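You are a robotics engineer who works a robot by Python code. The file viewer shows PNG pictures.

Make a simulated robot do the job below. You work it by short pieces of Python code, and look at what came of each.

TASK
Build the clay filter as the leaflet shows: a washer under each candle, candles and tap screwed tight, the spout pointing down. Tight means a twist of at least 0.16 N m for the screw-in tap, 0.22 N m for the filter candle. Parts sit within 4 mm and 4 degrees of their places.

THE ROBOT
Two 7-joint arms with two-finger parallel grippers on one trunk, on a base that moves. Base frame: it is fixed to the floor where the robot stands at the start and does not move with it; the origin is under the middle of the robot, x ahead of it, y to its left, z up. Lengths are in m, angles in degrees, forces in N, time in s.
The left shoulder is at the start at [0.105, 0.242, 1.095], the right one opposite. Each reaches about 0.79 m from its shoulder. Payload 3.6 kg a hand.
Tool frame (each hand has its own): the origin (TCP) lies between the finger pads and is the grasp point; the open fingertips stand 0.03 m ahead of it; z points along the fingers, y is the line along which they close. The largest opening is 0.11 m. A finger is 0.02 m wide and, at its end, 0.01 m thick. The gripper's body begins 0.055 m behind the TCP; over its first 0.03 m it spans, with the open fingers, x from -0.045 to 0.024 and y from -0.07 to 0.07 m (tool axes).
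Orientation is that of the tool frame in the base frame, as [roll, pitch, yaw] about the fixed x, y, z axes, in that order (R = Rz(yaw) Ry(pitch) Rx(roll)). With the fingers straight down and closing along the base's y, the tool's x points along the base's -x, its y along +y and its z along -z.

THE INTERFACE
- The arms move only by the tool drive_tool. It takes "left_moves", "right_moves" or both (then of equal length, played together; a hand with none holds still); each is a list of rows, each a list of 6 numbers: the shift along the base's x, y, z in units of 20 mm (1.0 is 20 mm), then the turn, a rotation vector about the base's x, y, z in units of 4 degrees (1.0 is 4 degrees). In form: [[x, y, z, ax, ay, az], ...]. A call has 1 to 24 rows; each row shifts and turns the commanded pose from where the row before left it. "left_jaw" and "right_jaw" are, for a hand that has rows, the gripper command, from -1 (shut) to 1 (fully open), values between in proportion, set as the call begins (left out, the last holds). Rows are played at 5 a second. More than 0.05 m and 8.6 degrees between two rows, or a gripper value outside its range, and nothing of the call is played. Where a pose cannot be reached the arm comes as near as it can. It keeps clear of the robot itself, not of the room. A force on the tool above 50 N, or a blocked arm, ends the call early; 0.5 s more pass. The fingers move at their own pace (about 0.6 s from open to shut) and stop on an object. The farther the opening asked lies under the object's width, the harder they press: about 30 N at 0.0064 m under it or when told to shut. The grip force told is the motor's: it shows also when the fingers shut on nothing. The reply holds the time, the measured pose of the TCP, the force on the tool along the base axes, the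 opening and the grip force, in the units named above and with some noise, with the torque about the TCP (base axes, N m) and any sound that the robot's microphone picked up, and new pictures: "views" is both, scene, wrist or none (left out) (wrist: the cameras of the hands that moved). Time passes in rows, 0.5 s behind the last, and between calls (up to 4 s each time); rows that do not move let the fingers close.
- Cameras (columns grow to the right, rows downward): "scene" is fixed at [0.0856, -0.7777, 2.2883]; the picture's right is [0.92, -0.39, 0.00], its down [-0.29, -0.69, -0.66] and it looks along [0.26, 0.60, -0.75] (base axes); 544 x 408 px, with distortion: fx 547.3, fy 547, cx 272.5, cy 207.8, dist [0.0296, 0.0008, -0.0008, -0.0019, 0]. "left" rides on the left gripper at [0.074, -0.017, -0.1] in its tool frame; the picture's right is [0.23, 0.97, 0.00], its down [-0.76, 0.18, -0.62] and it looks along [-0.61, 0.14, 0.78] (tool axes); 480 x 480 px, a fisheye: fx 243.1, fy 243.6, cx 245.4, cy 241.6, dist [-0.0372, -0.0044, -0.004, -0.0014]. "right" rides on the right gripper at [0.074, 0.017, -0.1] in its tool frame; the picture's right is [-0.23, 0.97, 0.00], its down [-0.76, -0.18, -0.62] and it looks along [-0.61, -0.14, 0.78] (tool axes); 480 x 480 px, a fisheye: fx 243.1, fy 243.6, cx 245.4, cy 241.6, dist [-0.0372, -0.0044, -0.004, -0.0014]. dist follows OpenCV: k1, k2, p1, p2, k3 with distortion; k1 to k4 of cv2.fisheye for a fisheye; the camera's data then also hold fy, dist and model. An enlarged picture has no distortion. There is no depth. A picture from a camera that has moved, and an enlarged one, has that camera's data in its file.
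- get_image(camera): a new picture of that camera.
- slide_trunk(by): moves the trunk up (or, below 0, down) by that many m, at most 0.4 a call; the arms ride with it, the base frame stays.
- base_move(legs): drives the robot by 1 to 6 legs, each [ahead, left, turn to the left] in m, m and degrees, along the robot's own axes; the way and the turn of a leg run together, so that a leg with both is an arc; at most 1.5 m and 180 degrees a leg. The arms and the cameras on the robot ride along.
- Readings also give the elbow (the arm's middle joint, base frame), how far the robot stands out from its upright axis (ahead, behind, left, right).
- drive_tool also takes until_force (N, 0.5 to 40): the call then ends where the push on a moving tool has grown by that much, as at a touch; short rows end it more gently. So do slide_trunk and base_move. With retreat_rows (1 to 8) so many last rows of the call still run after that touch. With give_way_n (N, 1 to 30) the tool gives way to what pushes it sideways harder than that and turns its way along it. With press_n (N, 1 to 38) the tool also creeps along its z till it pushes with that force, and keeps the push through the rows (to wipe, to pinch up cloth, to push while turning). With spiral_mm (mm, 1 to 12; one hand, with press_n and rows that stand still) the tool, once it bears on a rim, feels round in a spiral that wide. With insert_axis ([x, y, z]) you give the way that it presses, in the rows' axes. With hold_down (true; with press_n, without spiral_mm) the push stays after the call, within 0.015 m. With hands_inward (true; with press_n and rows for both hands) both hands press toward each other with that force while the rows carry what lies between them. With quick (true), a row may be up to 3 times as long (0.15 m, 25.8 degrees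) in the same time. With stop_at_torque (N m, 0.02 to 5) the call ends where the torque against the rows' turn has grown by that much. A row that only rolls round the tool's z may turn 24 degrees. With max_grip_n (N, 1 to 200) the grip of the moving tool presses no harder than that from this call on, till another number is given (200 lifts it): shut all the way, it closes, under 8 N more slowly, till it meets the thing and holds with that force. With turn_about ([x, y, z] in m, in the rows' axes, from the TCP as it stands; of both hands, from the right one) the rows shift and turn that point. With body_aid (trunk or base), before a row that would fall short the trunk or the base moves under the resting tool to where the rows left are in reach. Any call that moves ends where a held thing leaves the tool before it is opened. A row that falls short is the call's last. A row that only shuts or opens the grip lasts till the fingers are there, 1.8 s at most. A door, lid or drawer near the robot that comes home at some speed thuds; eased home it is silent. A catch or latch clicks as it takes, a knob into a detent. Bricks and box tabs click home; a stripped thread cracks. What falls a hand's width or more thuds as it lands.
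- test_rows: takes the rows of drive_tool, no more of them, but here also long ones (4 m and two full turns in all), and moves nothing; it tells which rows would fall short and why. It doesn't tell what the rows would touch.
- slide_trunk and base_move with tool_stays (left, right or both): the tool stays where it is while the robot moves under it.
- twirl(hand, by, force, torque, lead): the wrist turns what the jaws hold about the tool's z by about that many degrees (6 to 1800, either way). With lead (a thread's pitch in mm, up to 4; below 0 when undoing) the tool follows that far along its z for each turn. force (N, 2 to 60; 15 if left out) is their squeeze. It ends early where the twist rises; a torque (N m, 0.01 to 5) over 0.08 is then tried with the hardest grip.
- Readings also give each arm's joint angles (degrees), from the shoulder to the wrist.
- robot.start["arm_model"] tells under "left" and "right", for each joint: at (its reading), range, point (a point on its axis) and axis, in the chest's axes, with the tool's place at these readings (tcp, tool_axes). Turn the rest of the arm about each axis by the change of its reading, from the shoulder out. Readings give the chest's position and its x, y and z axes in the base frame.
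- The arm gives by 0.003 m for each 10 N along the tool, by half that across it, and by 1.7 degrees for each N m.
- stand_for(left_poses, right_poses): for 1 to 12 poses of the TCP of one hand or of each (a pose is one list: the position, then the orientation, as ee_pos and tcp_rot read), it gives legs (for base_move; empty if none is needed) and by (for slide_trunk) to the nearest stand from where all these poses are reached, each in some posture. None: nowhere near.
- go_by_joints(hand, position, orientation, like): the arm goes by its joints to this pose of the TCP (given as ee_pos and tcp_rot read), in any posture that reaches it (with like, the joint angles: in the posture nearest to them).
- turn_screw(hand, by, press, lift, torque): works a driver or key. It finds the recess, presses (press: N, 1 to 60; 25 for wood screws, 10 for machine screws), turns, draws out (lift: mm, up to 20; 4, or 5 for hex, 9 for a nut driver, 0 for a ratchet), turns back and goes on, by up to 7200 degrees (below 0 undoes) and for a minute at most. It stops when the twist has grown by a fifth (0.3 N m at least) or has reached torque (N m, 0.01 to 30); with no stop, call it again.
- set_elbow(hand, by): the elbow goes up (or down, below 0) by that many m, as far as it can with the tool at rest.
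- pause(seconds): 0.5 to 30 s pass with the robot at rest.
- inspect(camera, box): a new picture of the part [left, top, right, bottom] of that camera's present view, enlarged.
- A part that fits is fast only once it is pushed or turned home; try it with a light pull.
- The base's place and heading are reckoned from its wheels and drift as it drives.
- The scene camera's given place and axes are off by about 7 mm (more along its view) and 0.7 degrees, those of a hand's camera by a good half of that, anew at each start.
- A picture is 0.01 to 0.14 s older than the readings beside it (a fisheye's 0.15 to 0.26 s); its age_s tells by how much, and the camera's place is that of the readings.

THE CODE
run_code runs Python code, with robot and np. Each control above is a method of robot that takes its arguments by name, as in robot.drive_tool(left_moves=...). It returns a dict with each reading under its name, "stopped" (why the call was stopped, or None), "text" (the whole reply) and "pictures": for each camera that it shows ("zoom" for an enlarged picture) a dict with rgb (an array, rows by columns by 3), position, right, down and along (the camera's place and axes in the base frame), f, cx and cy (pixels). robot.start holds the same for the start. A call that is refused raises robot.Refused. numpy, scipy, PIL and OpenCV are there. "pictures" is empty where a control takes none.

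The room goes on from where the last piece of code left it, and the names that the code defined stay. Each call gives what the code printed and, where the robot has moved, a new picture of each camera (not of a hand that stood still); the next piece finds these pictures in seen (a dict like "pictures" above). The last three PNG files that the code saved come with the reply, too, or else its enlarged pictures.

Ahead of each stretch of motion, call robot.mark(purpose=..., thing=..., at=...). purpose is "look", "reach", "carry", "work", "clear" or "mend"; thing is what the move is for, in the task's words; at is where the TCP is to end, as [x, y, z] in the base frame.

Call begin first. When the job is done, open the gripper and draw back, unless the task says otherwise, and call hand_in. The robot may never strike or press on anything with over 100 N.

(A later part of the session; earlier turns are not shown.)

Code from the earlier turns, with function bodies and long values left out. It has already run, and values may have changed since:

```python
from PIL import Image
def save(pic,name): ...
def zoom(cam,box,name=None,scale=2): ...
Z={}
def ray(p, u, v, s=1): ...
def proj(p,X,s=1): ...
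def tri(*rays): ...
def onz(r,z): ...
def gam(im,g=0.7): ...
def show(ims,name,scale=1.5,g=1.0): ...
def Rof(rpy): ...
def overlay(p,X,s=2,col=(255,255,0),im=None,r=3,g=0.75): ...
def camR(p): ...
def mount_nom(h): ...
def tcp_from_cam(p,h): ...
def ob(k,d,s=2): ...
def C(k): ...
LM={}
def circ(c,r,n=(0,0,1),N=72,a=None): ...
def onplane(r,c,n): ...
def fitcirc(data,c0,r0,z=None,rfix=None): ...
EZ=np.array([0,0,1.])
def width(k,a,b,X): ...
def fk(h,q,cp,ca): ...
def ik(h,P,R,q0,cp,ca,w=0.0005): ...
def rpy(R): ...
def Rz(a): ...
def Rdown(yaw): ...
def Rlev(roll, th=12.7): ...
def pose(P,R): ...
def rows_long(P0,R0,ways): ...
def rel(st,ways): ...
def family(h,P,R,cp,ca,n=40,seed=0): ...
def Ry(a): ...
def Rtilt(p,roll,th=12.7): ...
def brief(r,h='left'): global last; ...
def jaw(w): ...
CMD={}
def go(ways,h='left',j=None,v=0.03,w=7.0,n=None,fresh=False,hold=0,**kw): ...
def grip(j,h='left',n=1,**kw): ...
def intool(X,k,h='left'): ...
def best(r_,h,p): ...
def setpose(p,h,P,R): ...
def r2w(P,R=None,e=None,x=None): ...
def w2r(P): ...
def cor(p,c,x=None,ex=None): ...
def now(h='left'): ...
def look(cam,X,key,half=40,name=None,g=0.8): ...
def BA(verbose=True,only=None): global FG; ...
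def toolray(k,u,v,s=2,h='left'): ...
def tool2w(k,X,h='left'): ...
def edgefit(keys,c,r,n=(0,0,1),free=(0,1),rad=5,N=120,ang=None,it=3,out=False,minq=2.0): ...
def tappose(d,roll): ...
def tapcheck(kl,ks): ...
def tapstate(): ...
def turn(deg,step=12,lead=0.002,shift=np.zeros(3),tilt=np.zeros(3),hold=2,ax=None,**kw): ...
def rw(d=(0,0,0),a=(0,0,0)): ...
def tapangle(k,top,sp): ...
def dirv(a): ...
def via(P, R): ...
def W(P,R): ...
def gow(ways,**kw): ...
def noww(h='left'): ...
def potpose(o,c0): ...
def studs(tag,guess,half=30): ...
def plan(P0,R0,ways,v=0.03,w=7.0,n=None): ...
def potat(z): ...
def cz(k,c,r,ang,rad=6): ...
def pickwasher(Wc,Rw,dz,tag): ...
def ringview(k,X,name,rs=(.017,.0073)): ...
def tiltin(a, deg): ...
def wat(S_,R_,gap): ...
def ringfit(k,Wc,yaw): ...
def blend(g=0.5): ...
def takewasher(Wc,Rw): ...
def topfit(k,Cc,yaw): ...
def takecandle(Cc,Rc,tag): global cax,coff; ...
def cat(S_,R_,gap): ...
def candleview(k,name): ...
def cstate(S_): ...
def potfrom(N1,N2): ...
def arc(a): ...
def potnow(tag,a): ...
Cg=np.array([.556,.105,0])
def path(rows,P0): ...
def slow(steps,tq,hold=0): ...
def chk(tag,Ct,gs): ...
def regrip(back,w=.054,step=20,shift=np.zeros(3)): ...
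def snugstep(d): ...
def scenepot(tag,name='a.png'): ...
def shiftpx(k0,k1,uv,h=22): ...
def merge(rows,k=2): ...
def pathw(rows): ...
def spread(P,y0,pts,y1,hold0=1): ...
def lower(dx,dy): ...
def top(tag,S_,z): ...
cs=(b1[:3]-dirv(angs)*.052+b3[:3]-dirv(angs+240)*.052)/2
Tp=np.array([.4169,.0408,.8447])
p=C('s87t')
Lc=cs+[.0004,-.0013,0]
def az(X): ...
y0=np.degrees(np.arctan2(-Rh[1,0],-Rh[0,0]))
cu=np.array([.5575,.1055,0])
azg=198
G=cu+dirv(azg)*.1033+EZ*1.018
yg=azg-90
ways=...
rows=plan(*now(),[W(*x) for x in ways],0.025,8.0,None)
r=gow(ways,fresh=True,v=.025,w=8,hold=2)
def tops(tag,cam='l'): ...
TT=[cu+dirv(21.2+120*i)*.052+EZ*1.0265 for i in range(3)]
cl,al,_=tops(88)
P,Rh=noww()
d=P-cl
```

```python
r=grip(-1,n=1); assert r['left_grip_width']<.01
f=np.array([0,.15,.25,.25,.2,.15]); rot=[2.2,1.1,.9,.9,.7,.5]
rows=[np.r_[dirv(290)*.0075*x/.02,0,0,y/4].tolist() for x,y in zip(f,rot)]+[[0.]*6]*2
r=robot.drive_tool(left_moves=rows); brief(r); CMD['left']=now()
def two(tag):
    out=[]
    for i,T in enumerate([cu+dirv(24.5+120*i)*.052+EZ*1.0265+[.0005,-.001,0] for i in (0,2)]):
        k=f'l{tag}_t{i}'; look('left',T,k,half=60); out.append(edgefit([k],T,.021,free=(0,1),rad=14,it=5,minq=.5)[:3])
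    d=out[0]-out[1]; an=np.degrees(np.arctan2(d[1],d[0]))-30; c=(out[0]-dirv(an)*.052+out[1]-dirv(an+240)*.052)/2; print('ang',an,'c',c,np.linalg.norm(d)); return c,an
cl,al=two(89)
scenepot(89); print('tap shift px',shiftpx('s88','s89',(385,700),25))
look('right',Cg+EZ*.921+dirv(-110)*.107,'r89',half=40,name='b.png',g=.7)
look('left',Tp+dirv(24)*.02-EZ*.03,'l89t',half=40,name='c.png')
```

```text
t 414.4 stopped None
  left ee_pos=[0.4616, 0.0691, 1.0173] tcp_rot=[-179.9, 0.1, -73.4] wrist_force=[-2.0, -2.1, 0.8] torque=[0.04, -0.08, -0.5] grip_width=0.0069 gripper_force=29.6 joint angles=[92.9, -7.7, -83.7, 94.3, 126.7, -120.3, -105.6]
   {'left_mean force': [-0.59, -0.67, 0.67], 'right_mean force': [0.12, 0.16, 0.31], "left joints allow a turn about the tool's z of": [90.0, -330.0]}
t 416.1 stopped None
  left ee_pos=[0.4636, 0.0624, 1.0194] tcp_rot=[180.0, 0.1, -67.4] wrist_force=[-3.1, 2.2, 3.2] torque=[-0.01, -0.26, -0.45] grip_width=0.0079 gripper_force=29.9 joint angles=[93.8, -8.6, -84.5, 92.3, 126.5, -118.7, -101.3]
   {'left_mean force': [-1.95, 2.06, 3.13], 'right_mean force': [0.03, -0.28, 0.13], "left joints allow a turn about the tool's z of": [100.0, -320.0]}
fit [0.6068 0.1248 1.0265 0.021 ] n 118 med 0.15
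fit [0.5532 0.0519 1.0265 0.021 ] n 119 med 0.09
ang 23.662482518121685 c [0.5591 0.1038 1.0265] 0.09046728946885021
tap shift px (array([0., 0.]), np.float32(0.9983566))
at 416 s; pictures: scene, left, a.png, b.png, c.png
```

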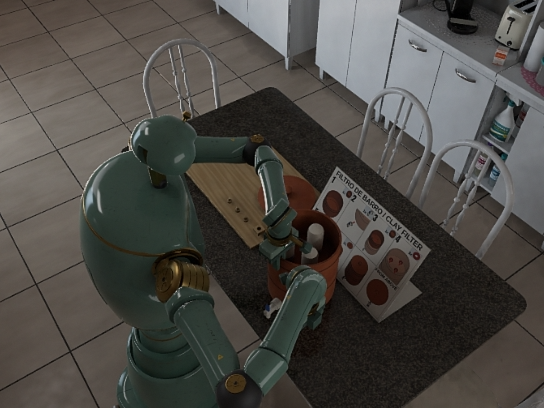

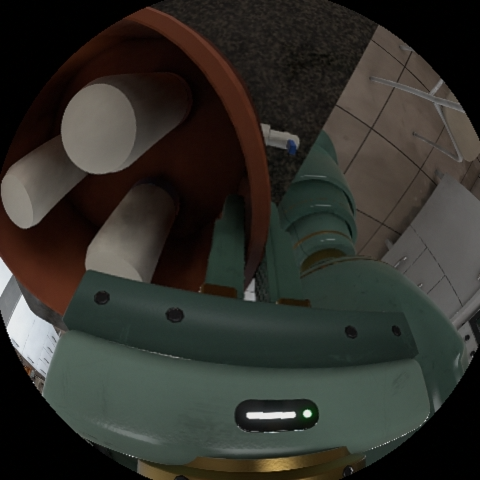

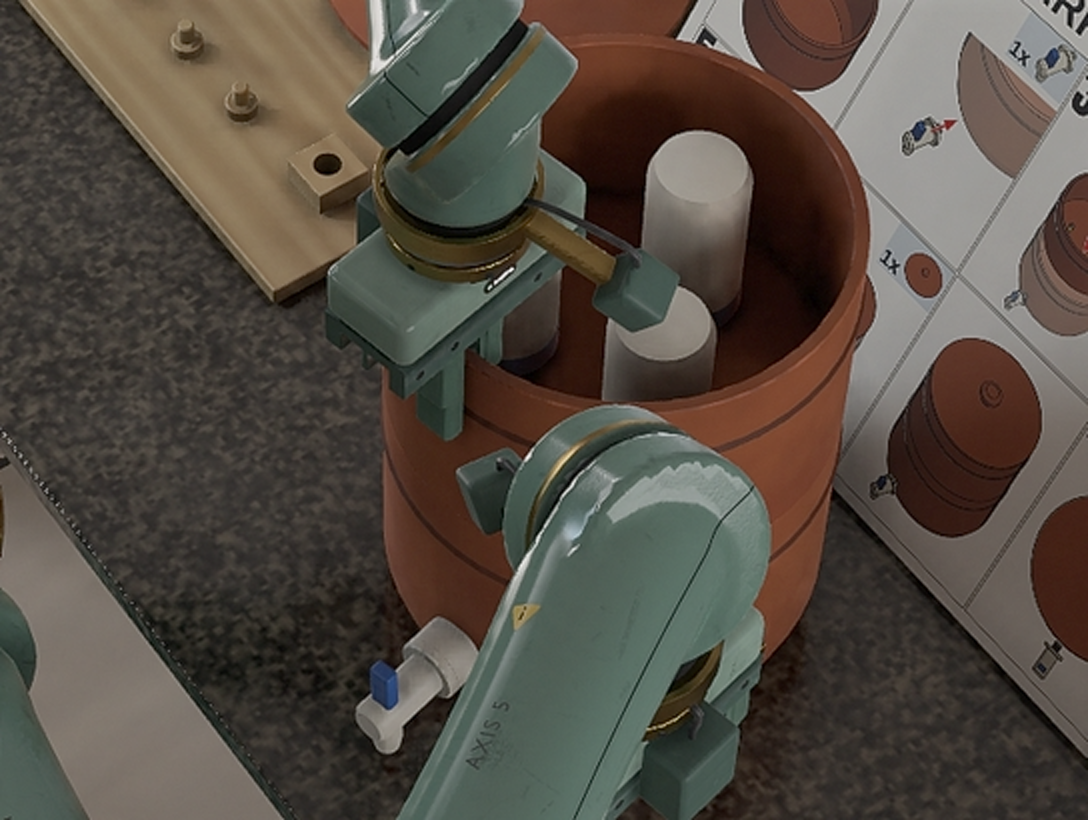

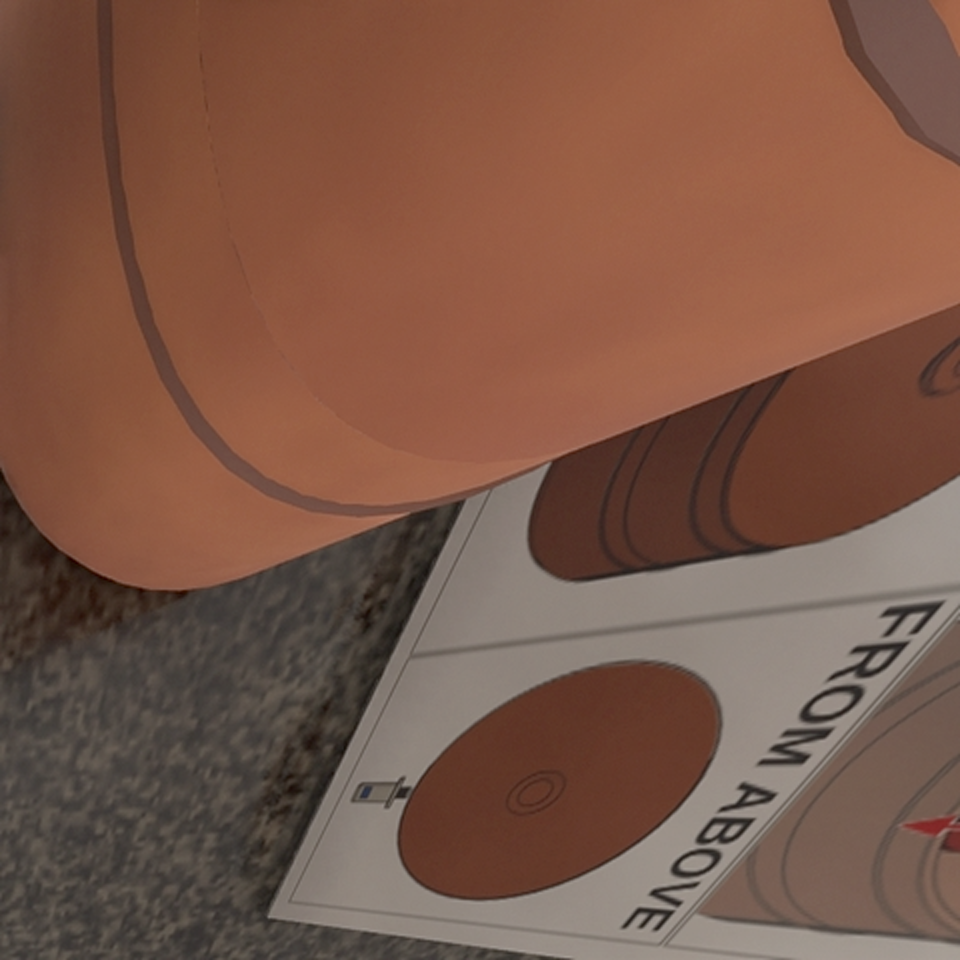

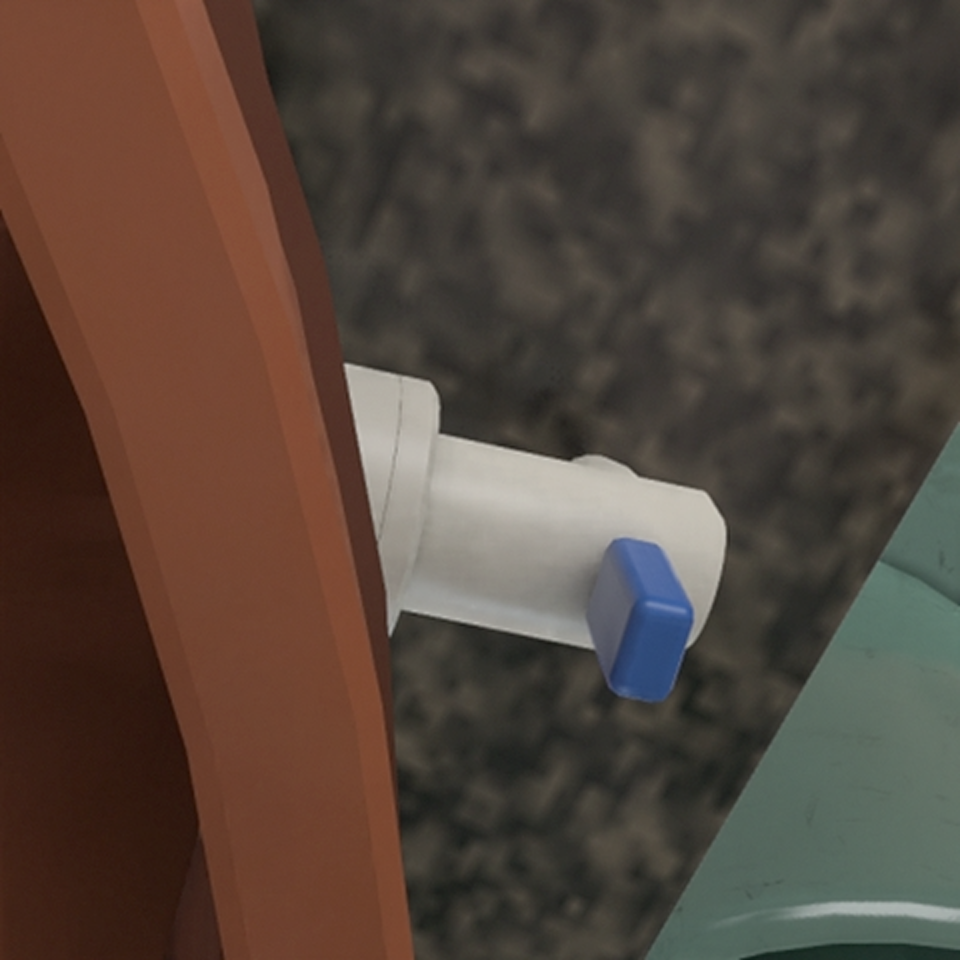

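```python
p=C('l89t'); ax=dirv(24.8); lat=dirv(114.8)
Hh=onz(ray(p,653,655,2),.8447); A1=onz(ray(p,(438+402)/2,(433+610)/2,2),.8106); A2=onz(ray(p,(600+565)/2,(466+642)/2,2),.8106)
print('axis az',np.degrees(np.arctan2(*(A1-A2)[[1,0]])),'from centre',np.degrees(np.arctan2(*(cl-A2)[[1,0]])),'roll',np.degrees(np.arctan2((Hh-A2)@lat,.034)))
K=LM['knob']
look('scene',K-EZ*.02,'s90',half=30,name='a.png'); look('scene',K-EZ*.012,'s90k',half=10,name='b.png')
for k in Z:
    if k[0]=='l':
        try:
            q=C(k); d=K-q['position']; uv=proj(q,K)[0]
            if d@q['along']>0 and 20<uv[0]<460 and 20<uv[1]<460: print(k,np.round(uv),round(np.linalg.norm(d),2),round(np.degrees(np.arcsin(-d[2]/np.linalg.norm(d)))),round(q['f']))
        except Exception as e: pass
```

```text
axis az 25.42254768744595 from centre 24.880207433851112 roll 2.804114209049278
l1_knob [224. 224.] 0.35 39 862
l4_wash [217. 368.] 0.52 19 568
l5_blk [135. 293.] 0.64 1 819
l15_tap [241. 346.] 0.64 -1 911
l88_t1 [134. 192.] 0.59 30 569
at 416 s; pictures: a.png, b.png
```

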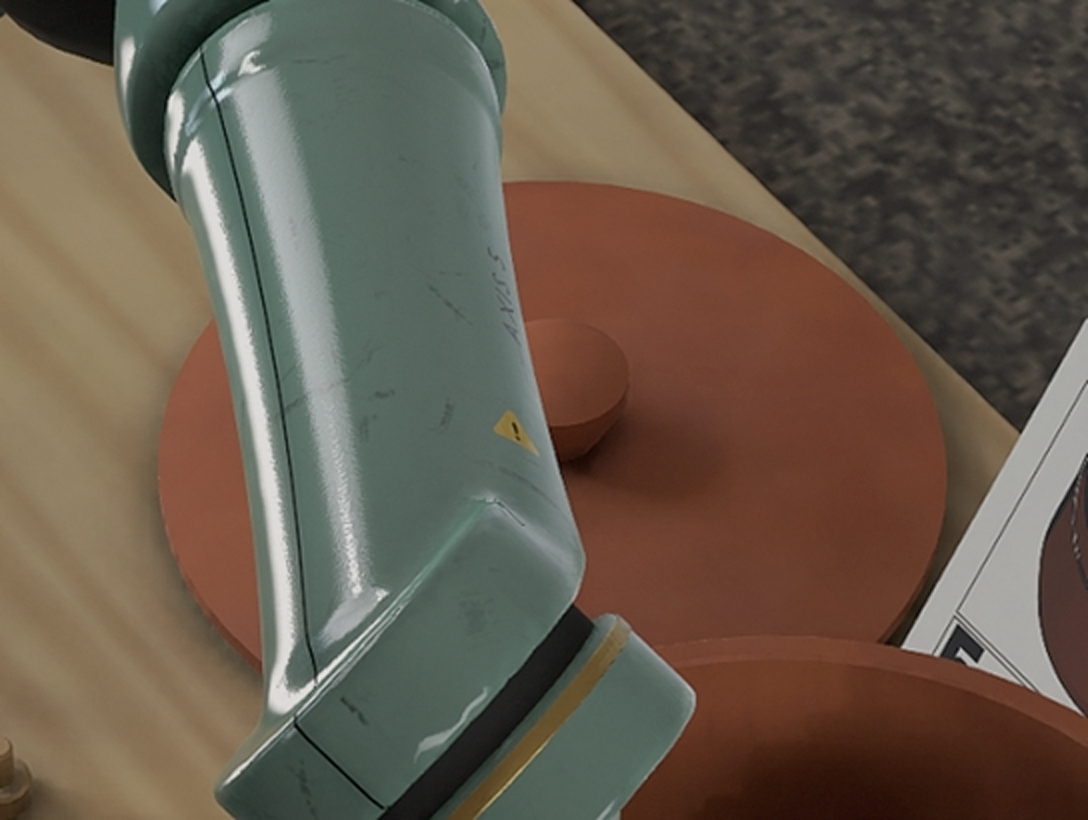

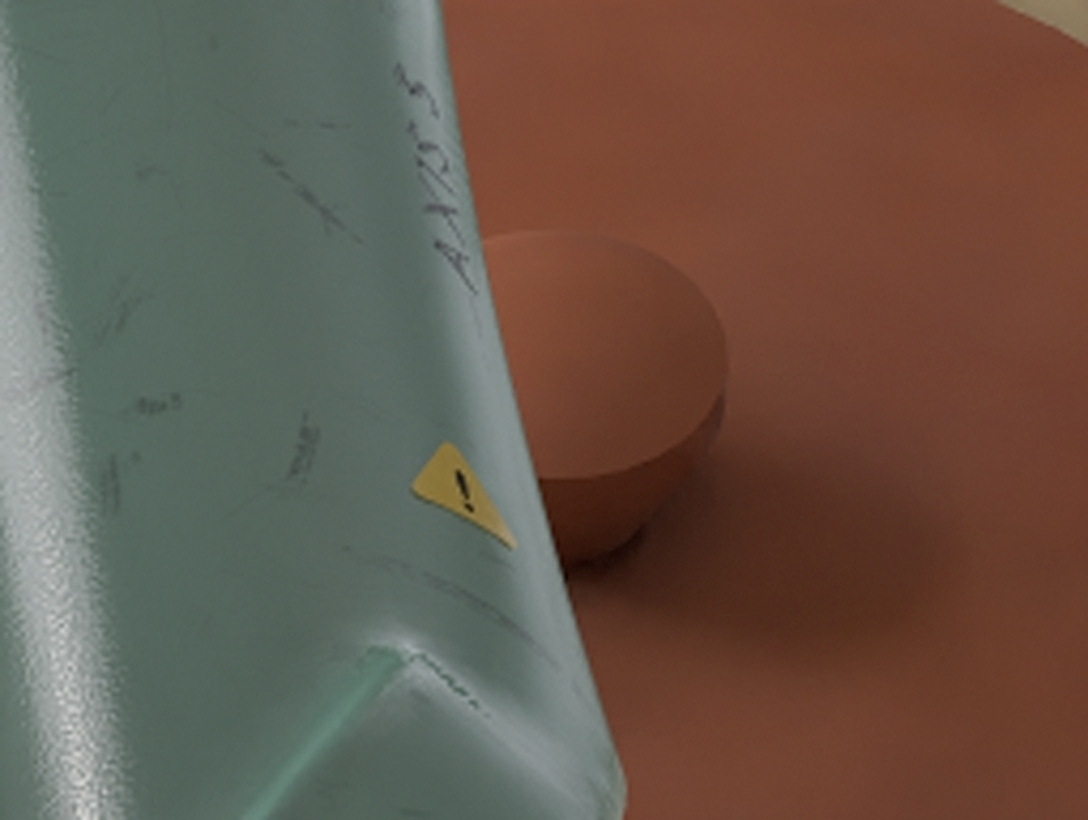

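```python
q=look('left',Tp+dirv(24)*.005-EZ*.02,'l90t',half=18,name='a.png',g=.7)
show(Z['l1_knob']['rgb'],'b.png',2,.8)
```

```text
at 416 s; pictures: a.png, b.png
```

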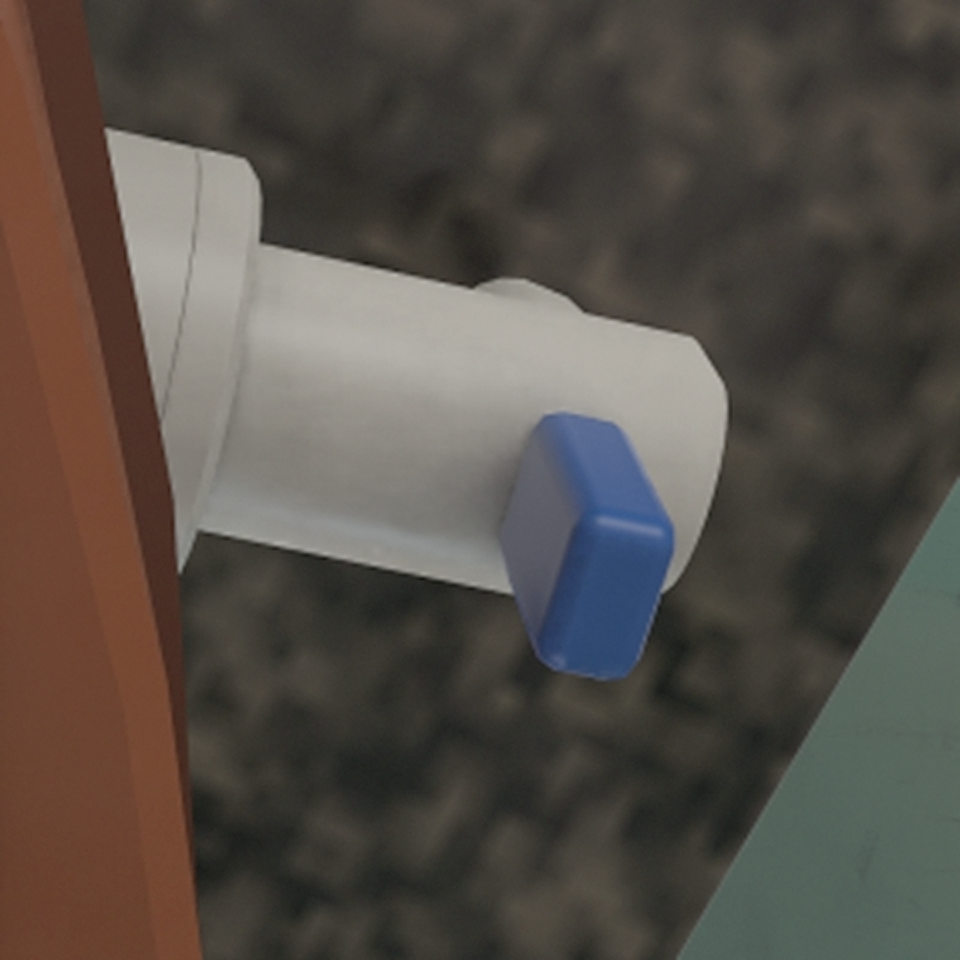

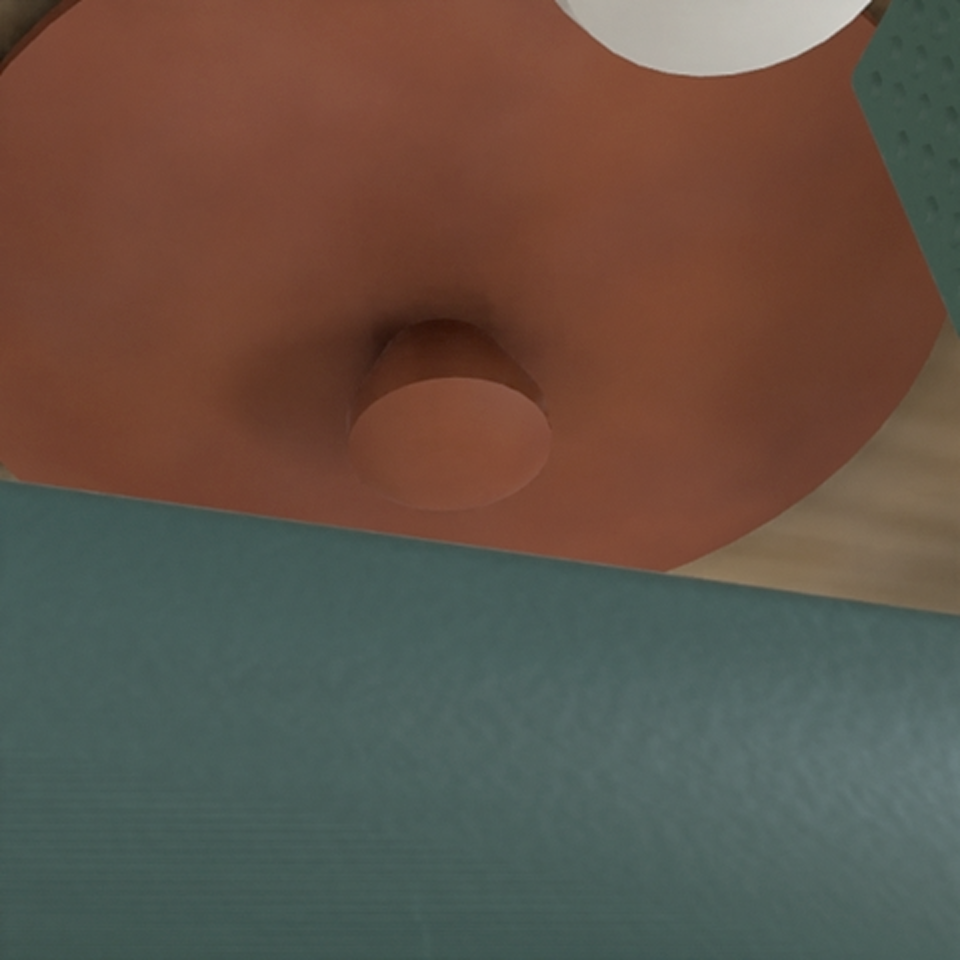

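```python
p=C('l90t')
rl=ray(p,608,597,2); rs=ray(C('s87t'),466,404,2); print('handle tri',tri(rl,rs))
E1=onz(ray(p,600,317,2),.8106); E2=onz(ray(p,500,592,2),.8106); Am=(E1+E2)/2; print('body dia',(E2-E1)@lat)
Hh=onz(rl,.8437); print('roll',np.degrees(np.arctan2((Hh-Am)@lat,.033)))
p=C('l1_knob'); o_,d_=ray(p,445,319,2)
for z in (.790,.794,.798):
    X=onz((o_,d_),z); print('knob base r if z',z,np.linalg.norm((X-K)[:2]))
print('top r',np.linalg.norm(onz(ray(p,348,443,2),.821)-onz(ray(p,551,443,2),.821))/2,'base r',np.linalg.norm(onz(ray(p,388,350,2),.795)-onz(ray(p,500,350,2),.795))/2)
P,Rh=noww(); y0=np.degrees(np.arctan2(-Rh[1,0],-Rh[0,0])); print(y0)
yl=200
ways=spread(P,y0,[P+EZ*.06,np.array([.53,.24,1.085]),np.array([.645,.44,.97]),np.r_[K[:2],.875]],yl)
rows=plan(*now(),[W(*x) for x in ways],0.036,8.0,None); print(len(rows)); print(np.round(pathw(rows),3))
print(robot.test_rows(left_moves=rows+[[0,0,-2.3,0,0,0]])['text'][:600])
```

```text
handle tri (array([0.4164, 0.0389, 0.8449]), [0.0, 0.0])
body dia 0.021660647798203352
roll 1.7163773214409157
knob base r if z 0.79 0.004275838807387926
knob base r if z 0.794 0.008256982716967653
knob base r if z 0.798 0.012382087426375839
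top r 0.01988947231930496 base r 0.011663691968326955
113.32264017122684
19
[[0.461 0.067 1.037]
 [0.461 0.067 1.07 ]
 [0.462 0.07  1.08 ]
 [0.47  0.092 1.082]
 [0.484 0.128 1.083]
 [0.501 0.17  1.084]
 [0.518 0.212 1.085]
 [0.533 0.246 1.085]
 [0.548 0.277 1.08 ]
 [0.565 0.307 1.07 ]
 [0.582 0.338 1.055]
 [0.599 0.367 1.037]
 [0.616 0.393 1.016]
 [0.631 0.418 0.995]
 [0.644 0.438 0.972]
 [0.655 0.455 0.948]
 [0.664 0.47  0.917]
 [0.671 0.479 0.889]
 [0.675 0.484 0.875]]
every row is in reach
at 416 s; pictures: scene
```

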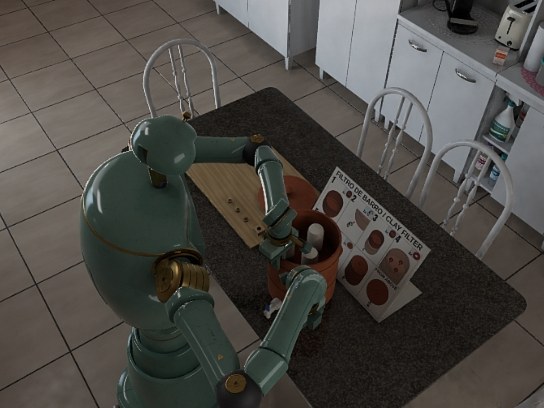

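```python
robot.mark(purpose='clear',thing='upper pot',at=(P+EZ*.06).tolist())
r=grip(jaw(.056),n=1); assert r['left_grip_width']>.04
robot.mark(purpose='reach',thing='lid',at=np.r_[K[:2],.831].tolist())
r=gow(ways,fresh=True,v=.036,w=8,hold=2)
look('left',K,'l91_k',half=60)
a=edgefit(['l91_k'],K,.02,free=(0,1),rad=25,it=3,minq=.3); a=edgefit(['l91_k'],a[:3],.02,free=(0,1,2),rad=7,it=4,minq=.2)
Image.fromarray(overlay(C('l91_k'),circ(a[:3],a[3],N=36),r=1,g=1,col=(0,255,0))).save('b.png')
TT=[cl*[1,1,0]+dirv(23.7+120*i)*.052+EZ*1.0265 for i in range(3)]
cs,as_,_=tops(91,'s'); scenepot(91)
look('right',Cg+EZ*.921+dirv(-110)*.107,'r91',half=40,name='c.png',g=.7)
```

```text
t 417.8 stopped None
  left ee_pos=[0.4638, 0.0623, 1.0197] tcp_rot=[180.0, 0.2, -67.9] wrist_force=[0.7, -0.1, 0.1] torque=[0.03, 0.01, 0.0] grip_width=0.0555 gripper_force=0.0 joint angles=[93.8, -8.6, -84.5, 92.4, 126.6, -118.8, -101.7]
   {'left_mean force': [-0.68, 0.26, 0.4], 'right_mean force': [-0.12, 0.02, -0.17], "left joints allow a turn about the tool's z of": [100.0, -320.0]}
t 422.1 stopped None
  left ee_pos=[0.6819, 0.4766, 0.8739] tcp_rot=[-179.7, -0.1, 21.0] wrist_force=[-0.6, 0.1, -0.8] torque=[-0.02, 0.01, -0.01] grip_width=0.0555 gripper_force=0.1 joint angles=[78.9, 48.9, -85.8, 85.1, 106.5, -94.5, -88.5]
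   {'left_mean force': [0.12, -0.17, -0.65], 'right_mean force': [0.0, 0.17, 0.11], "left joints allow a turn about the tool's z of": [80.0, -280.0]}
  err mm: read [ 0.7 -0.4 -1.1] cam [0.8 0.2 0.6] deg [ 0.25 -0.12  1.48]
fit [0.6745 0.4845 0.8209 0.02  ] n 120 med 0.16
fit [0.6738 0.484  0.8197 0.02  ] n 115 med 0.05
fit [0.6071 0.1248 1.0265 0.021 ] n 71 med 0.01
fit [0.6071 0.1248 1.0265 0.021 ] n 116 med 0.0
fit [0.5174 0.1345 1.0265 0.021 ] n 71 med 0.06
fit [0.5175 0.1345 1.0265 0.021 ] n 116 med 0.06
fit [0.5537 0.0521 1.0265 0.021 ] n 71 med 0.01
fit [0.5537 0.0521 1.0265 0.021 ] n 116 med 0.05
centre [0.5594 0.1038 1.0265] ang 23.76
at 422 s; pictures: scene, left, b.png, a.png, c.png
```

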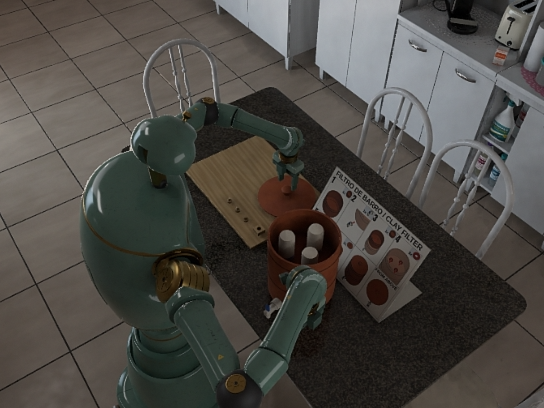

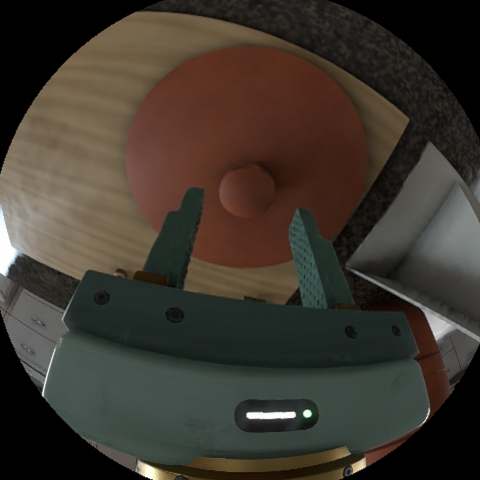

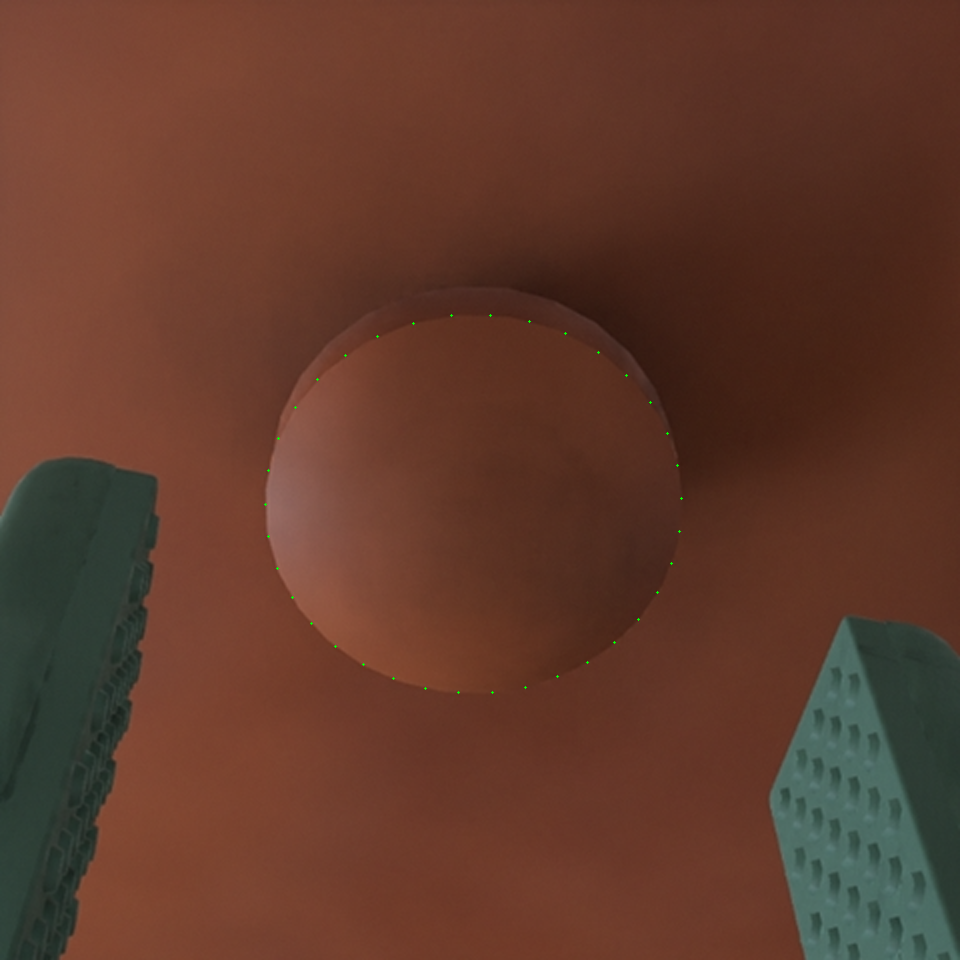

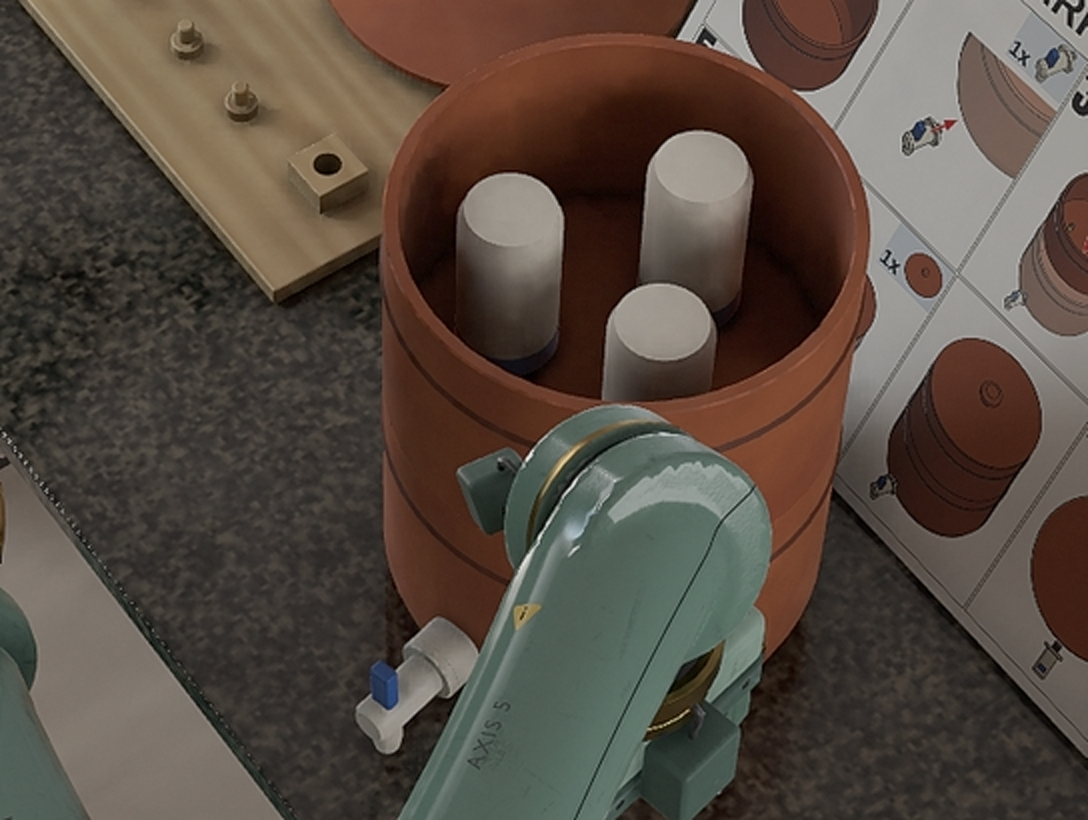

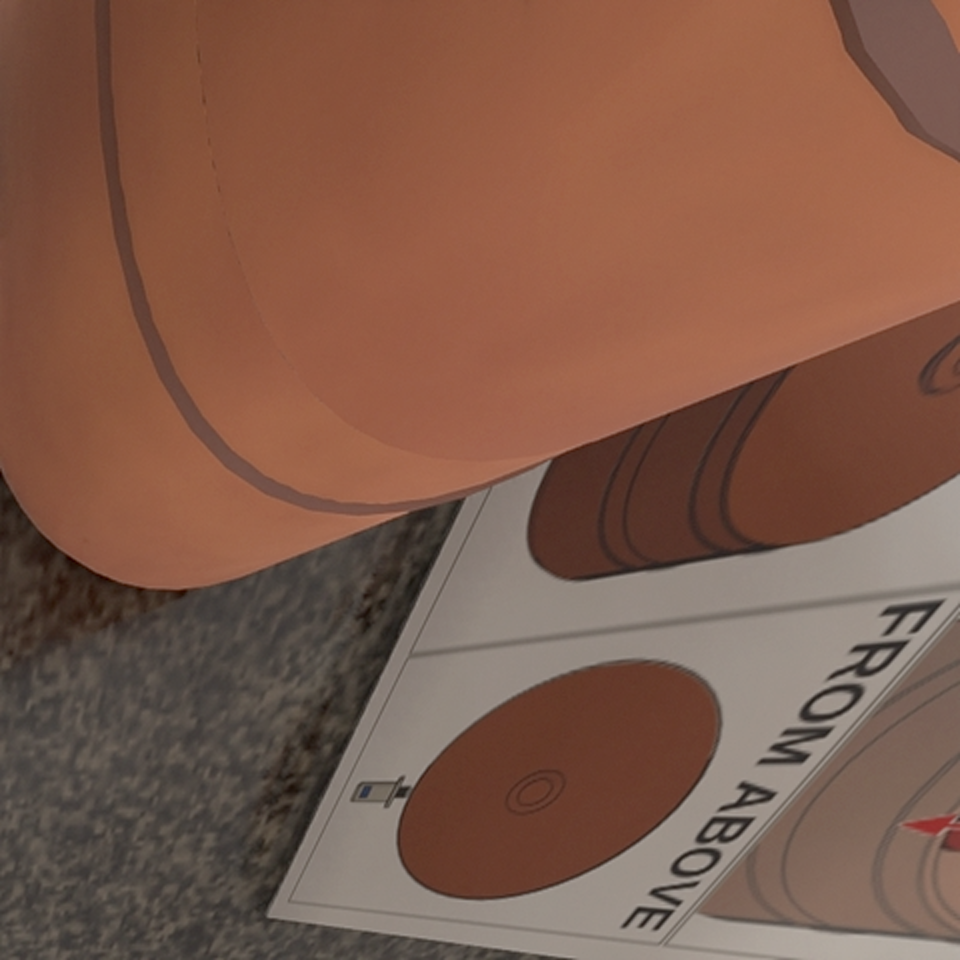

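```python
K=a[:3].copy()
look('left',K-EZ*.035,'l91_e',half=135); look('scene',K-EZ*.035,'s91_e',half=32)
e=edgefit(['l91_e'],np.r_[K[:2],.786],.107,free=(0,1,3),rad=14,it=4,minq=2,ang=[(-100,140)])
e=edgefit(['l91_e','s91_e'],e[:3],e[3],free=(0,1,2,3),rad=7,it=4,minq=2,ang={'l91_e':[(-100,140)],'s91_e':[(-20,40),(100,170)]})
Image.fromarray(overlay(C('l91_e'),circ(e[:3],e[3],N=72),r=1,g=1,col=(0,255,0))).save('b.png')
Image.fromarray(overlay(C('s91_e'),circ(e[:3],e[3],N=72),r=1,g=1,col=(0,255,0))).save('a.png')
blend(0.5); Rl=Rdown(200)
r=gow([(np.r_[K[:2],.852],Rl),(np.r_[K[:2],.8305],Rl)],v=.012,until_force=4)
P,Rh=noww(); print(P-K)
if not r['stopped']:
    r=grip(-1,n=2)
    look('left',K,'l92_k',half=70); a=edgefit(['l92_k'],K,.02,free=(0,1,2),rad=9,it=4,minq=.2)
    P,Rh=noww(); koff=Rh.T@(a[:3]-P); print(koff)
```

```text
fit [0.6741 0.4848 0.786  0.1074] n 78 med 0.11
fit [0.6743 0.4848 0.786  0.1074] n 120 med 0.19
t 424.4 stopped None
  left ee_pos=[0.6819, 0.4787, 0.8286] tcp_rot=[-179.7, -0.1, 20.9] wrist_force=[0.8, 0.2, -0.7] torque=[0.0, -0.01, 0.02] grip_width=0.0555 gripper_force=0.0 joint angles=[73.8, 46.5, -85.6, 80.5, 101.3, -88.7, -92.4]
   {"left joints allow a turn about the tool's z of": [80.0, -270.0]}
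  err mm: read [ 1.6  1.4 -1.9] cam [ 0.5  0.2 -1.8] deg [ 0.25 -0.1   1.51]
[0.001  0.0006 0.0094]
t 425.1 stopped None
  left ee_pos=[0.6822, 0.4789, 0.8289] tcp_rot=[-179.6, -0.1, 20.9] wrist_force=[-1.2, 0.0, 0.4] torque=[0.01, 0.1, 0.07] grip_width=0.0389 gripper_force=29.8 joint angles=[73.8, 46.4, -85.6, 80.4, 101.4, -88.8, -92.4]
   {'left_mean force': [-0.22, 0.07, -0.04], 'right_mean force': [-0.02, 0.06, -0.08], "left joints allow a turn about the tool's z of": [80.0, -270.0]}
fit [0.6746 0.4844 0.8196 0.02  ] n 116 med 0.13
[-0.0005 -0.      0.0096]
at 425 s; pictures: scene, left, b.png, a.png
```

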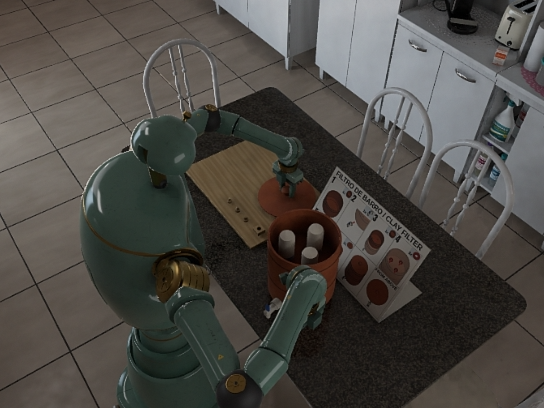

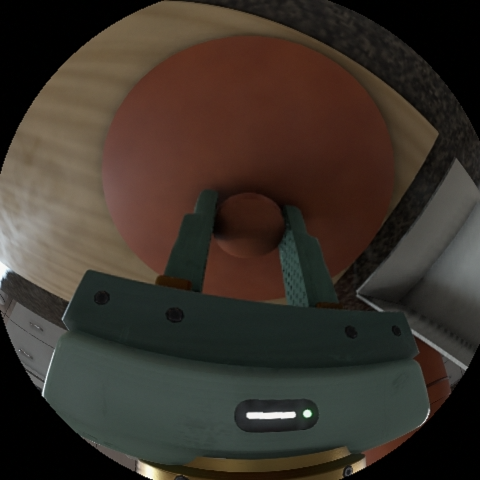

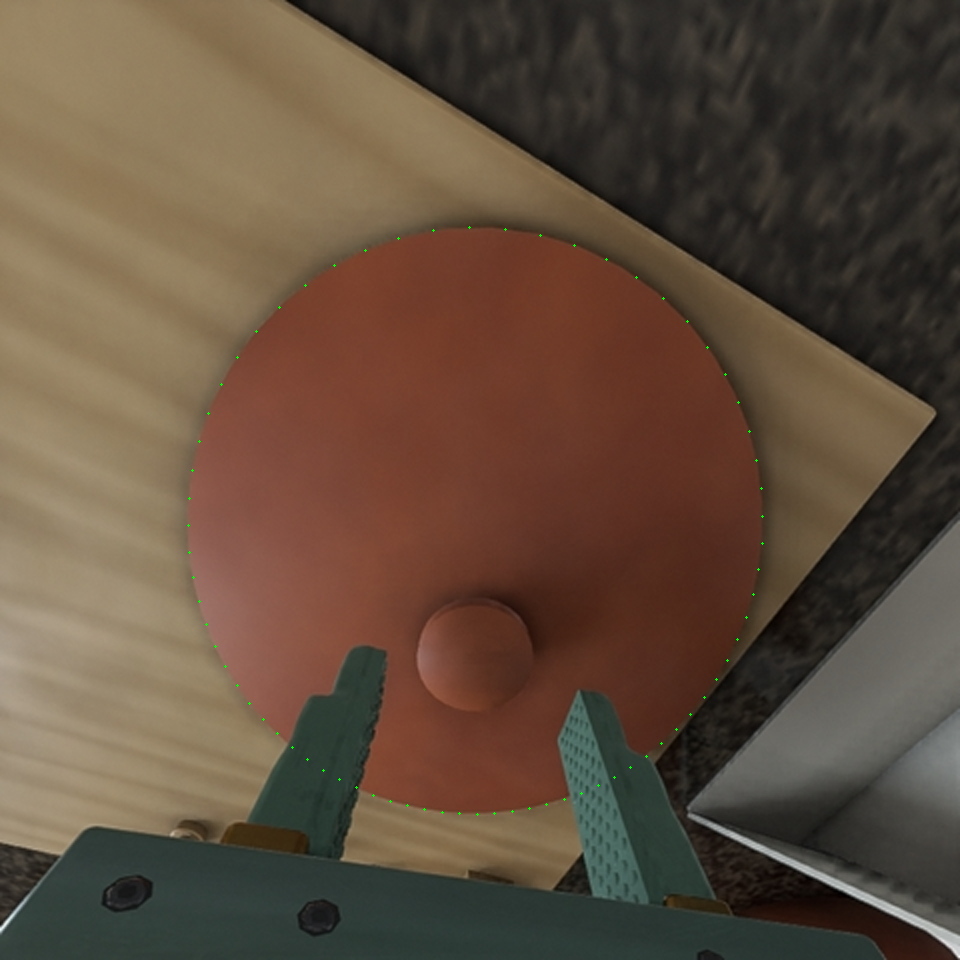

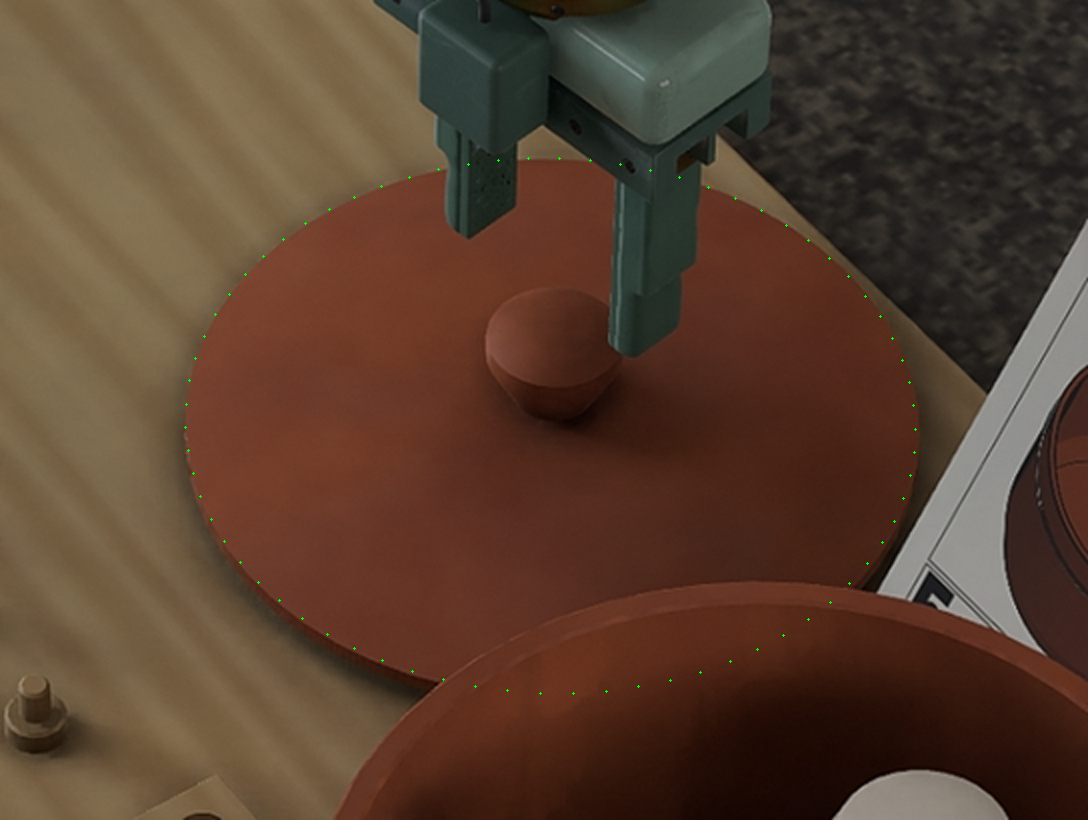

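```python
P,Rh=noww(); Rk=Rh.copy()
cen=np.array([.5593,.1038,0])
Pf=cen+EZ*(1.0787+.018)-Rk@koff; print(Pf)
ways=[(P+[-.006,0,.08],Rk),(np.array([.62,.435,1.045]),Rk),(np.array([.58,.33,1.128]),Rk),(np.r_[Pf[:2]+[.001,.012],1.128],Rk),(Pf,Rk)]
rows=plan(*now(),[W(*x) for x in ways],0.03,8.0,None); print(len(rows)); tr=robot.test_rows(left_moves=rows+[[0,0,-1,0,0,0]])['text']; print(tr[:400]); assert tr.startswith('every')
robot.mark(purpose='carry',thing='lid',at=(Pf-EZ*.018).tolist())
r=gow([(P+EZ*.025,Rk)],fresh=True,n=4)
def lidintool(tag):
    global koff
    P,Rh=noww(); Kp=P+Rh@koff
    look('left',Kp,f'l{tag}_k',half=70); a=edgefit([f'l{tag}_k'],Kp,.02,free=(0,1,2),rad=9,it=4,minq=.2)
    look('left',Kp-EZ*.034+Rh[:,0]*.03,f'l{tag}_e',half=165); e=edgefit([f'l{tag}_e'],a[:3]-EZ*.0337,.1074,free=(0,1,2),rad=6,it=4,minq=2,ang=[(-90,130)])
    Image.fromarray(overlay(C(f'l{tag}_e'),circ(a[:3]-EZ*.0337,.1074,N=72),r=1,g=1,col=(0,255,0))).save('b.png')
    print('knob moved',np.round((a[:3]-Kp)*1000,1),'edge-knob',np.round((e[:3]-a[:3])*1000,1)); return a,e,Kp
a,e,Kp=lidintool(93)
assert r['left_grip_width']>.037 and np.linalg.norm(a[:3]-Kp)<.003 and np.linalg.norm(e[:2]-a[:2])<.005
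r=gow(ways,v=.03,hold=2)
a,e,Kp=lidintool(94); print('knob-centre',np.round((a[:3]-cen)*1000,1))
look('scene',cen+EZ*1.04,'s94',half=42,name='a.png')
look('right',cen+EZ*1.04+dirv(-120)*.107,'r94',half=60,name='c.png')
```

```text
[0.5598 0.1039 1.1063]
23
every row is in reach
t 426.2 stopped None
  left ee_pos=[0.6828, 0.4769, 0.853] tcp_rot=[-179.6, -0.1, 20.9] wrist_force=[-0.9, 0.3, -5.9] torque=[0.01, -0.02, -0.01] grip_width=0.0389 gripper_force=30.4 joint angles=[76.3, 47.9, -85.3, 83.2, 104.1, -92.3, -90.0]
   {"left joints allow a turn about the tool's z of": [80.0, -280.0]}
  err mm: read [ 1.3 -0.9 -1.2] cam [-1.9  0.2 -0.5] deg [-0.04  0.06  0.03]
fit [0.6745 0.484  0.8444 0.02  ] n 113 med 0.1
fit [0.6746 0.4846 0.8098 0.1074] n 69 med 0.15
knob moved [0.  0.  0.1] edge-knob [  0.1   0.6 -34.6]
t 431.1 stopped None
  left ee_pos=[0.5618, 0.0973, 1.1073] tcp_rot=[-179.6, 0.0, 20.9] wrist_force=[-0.4, 0.0, -5.9] torque=[-0.01, 0.03, -0.02] grip_width=0.0389 gripper_force=29.9 joint angles=[113.2, -2.1, -90.5, 78.6, 142.1, -112.7, -36.0]
   {'left_mean force': [0.47, -0.51, -6.5], 'right_mean force': [-0.11, 0.1, 0.06], "left joints allow a turn about the tool's z of": [170.0, -230.0]}
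  err mm: read [-0.2 -1.2  1. ] cam [-1.3 -2.9  0.1] deg [ 0.02  0.07 -0.01]
fit [0.5582 0.1018 1.0973 0.02  ] n 115 med 0.06
fit [0.5585 0.1024 1.0634 0.1074] n 73 med 0.02
knob moved [-0.3 -0.  -0.3] edge-knob [  0.3   0.7 -34. ]
knob-centre [  -1.1   -2.  1097.3]
at 431 s; pictures: scene, left, b.png, a.png, c.png
```

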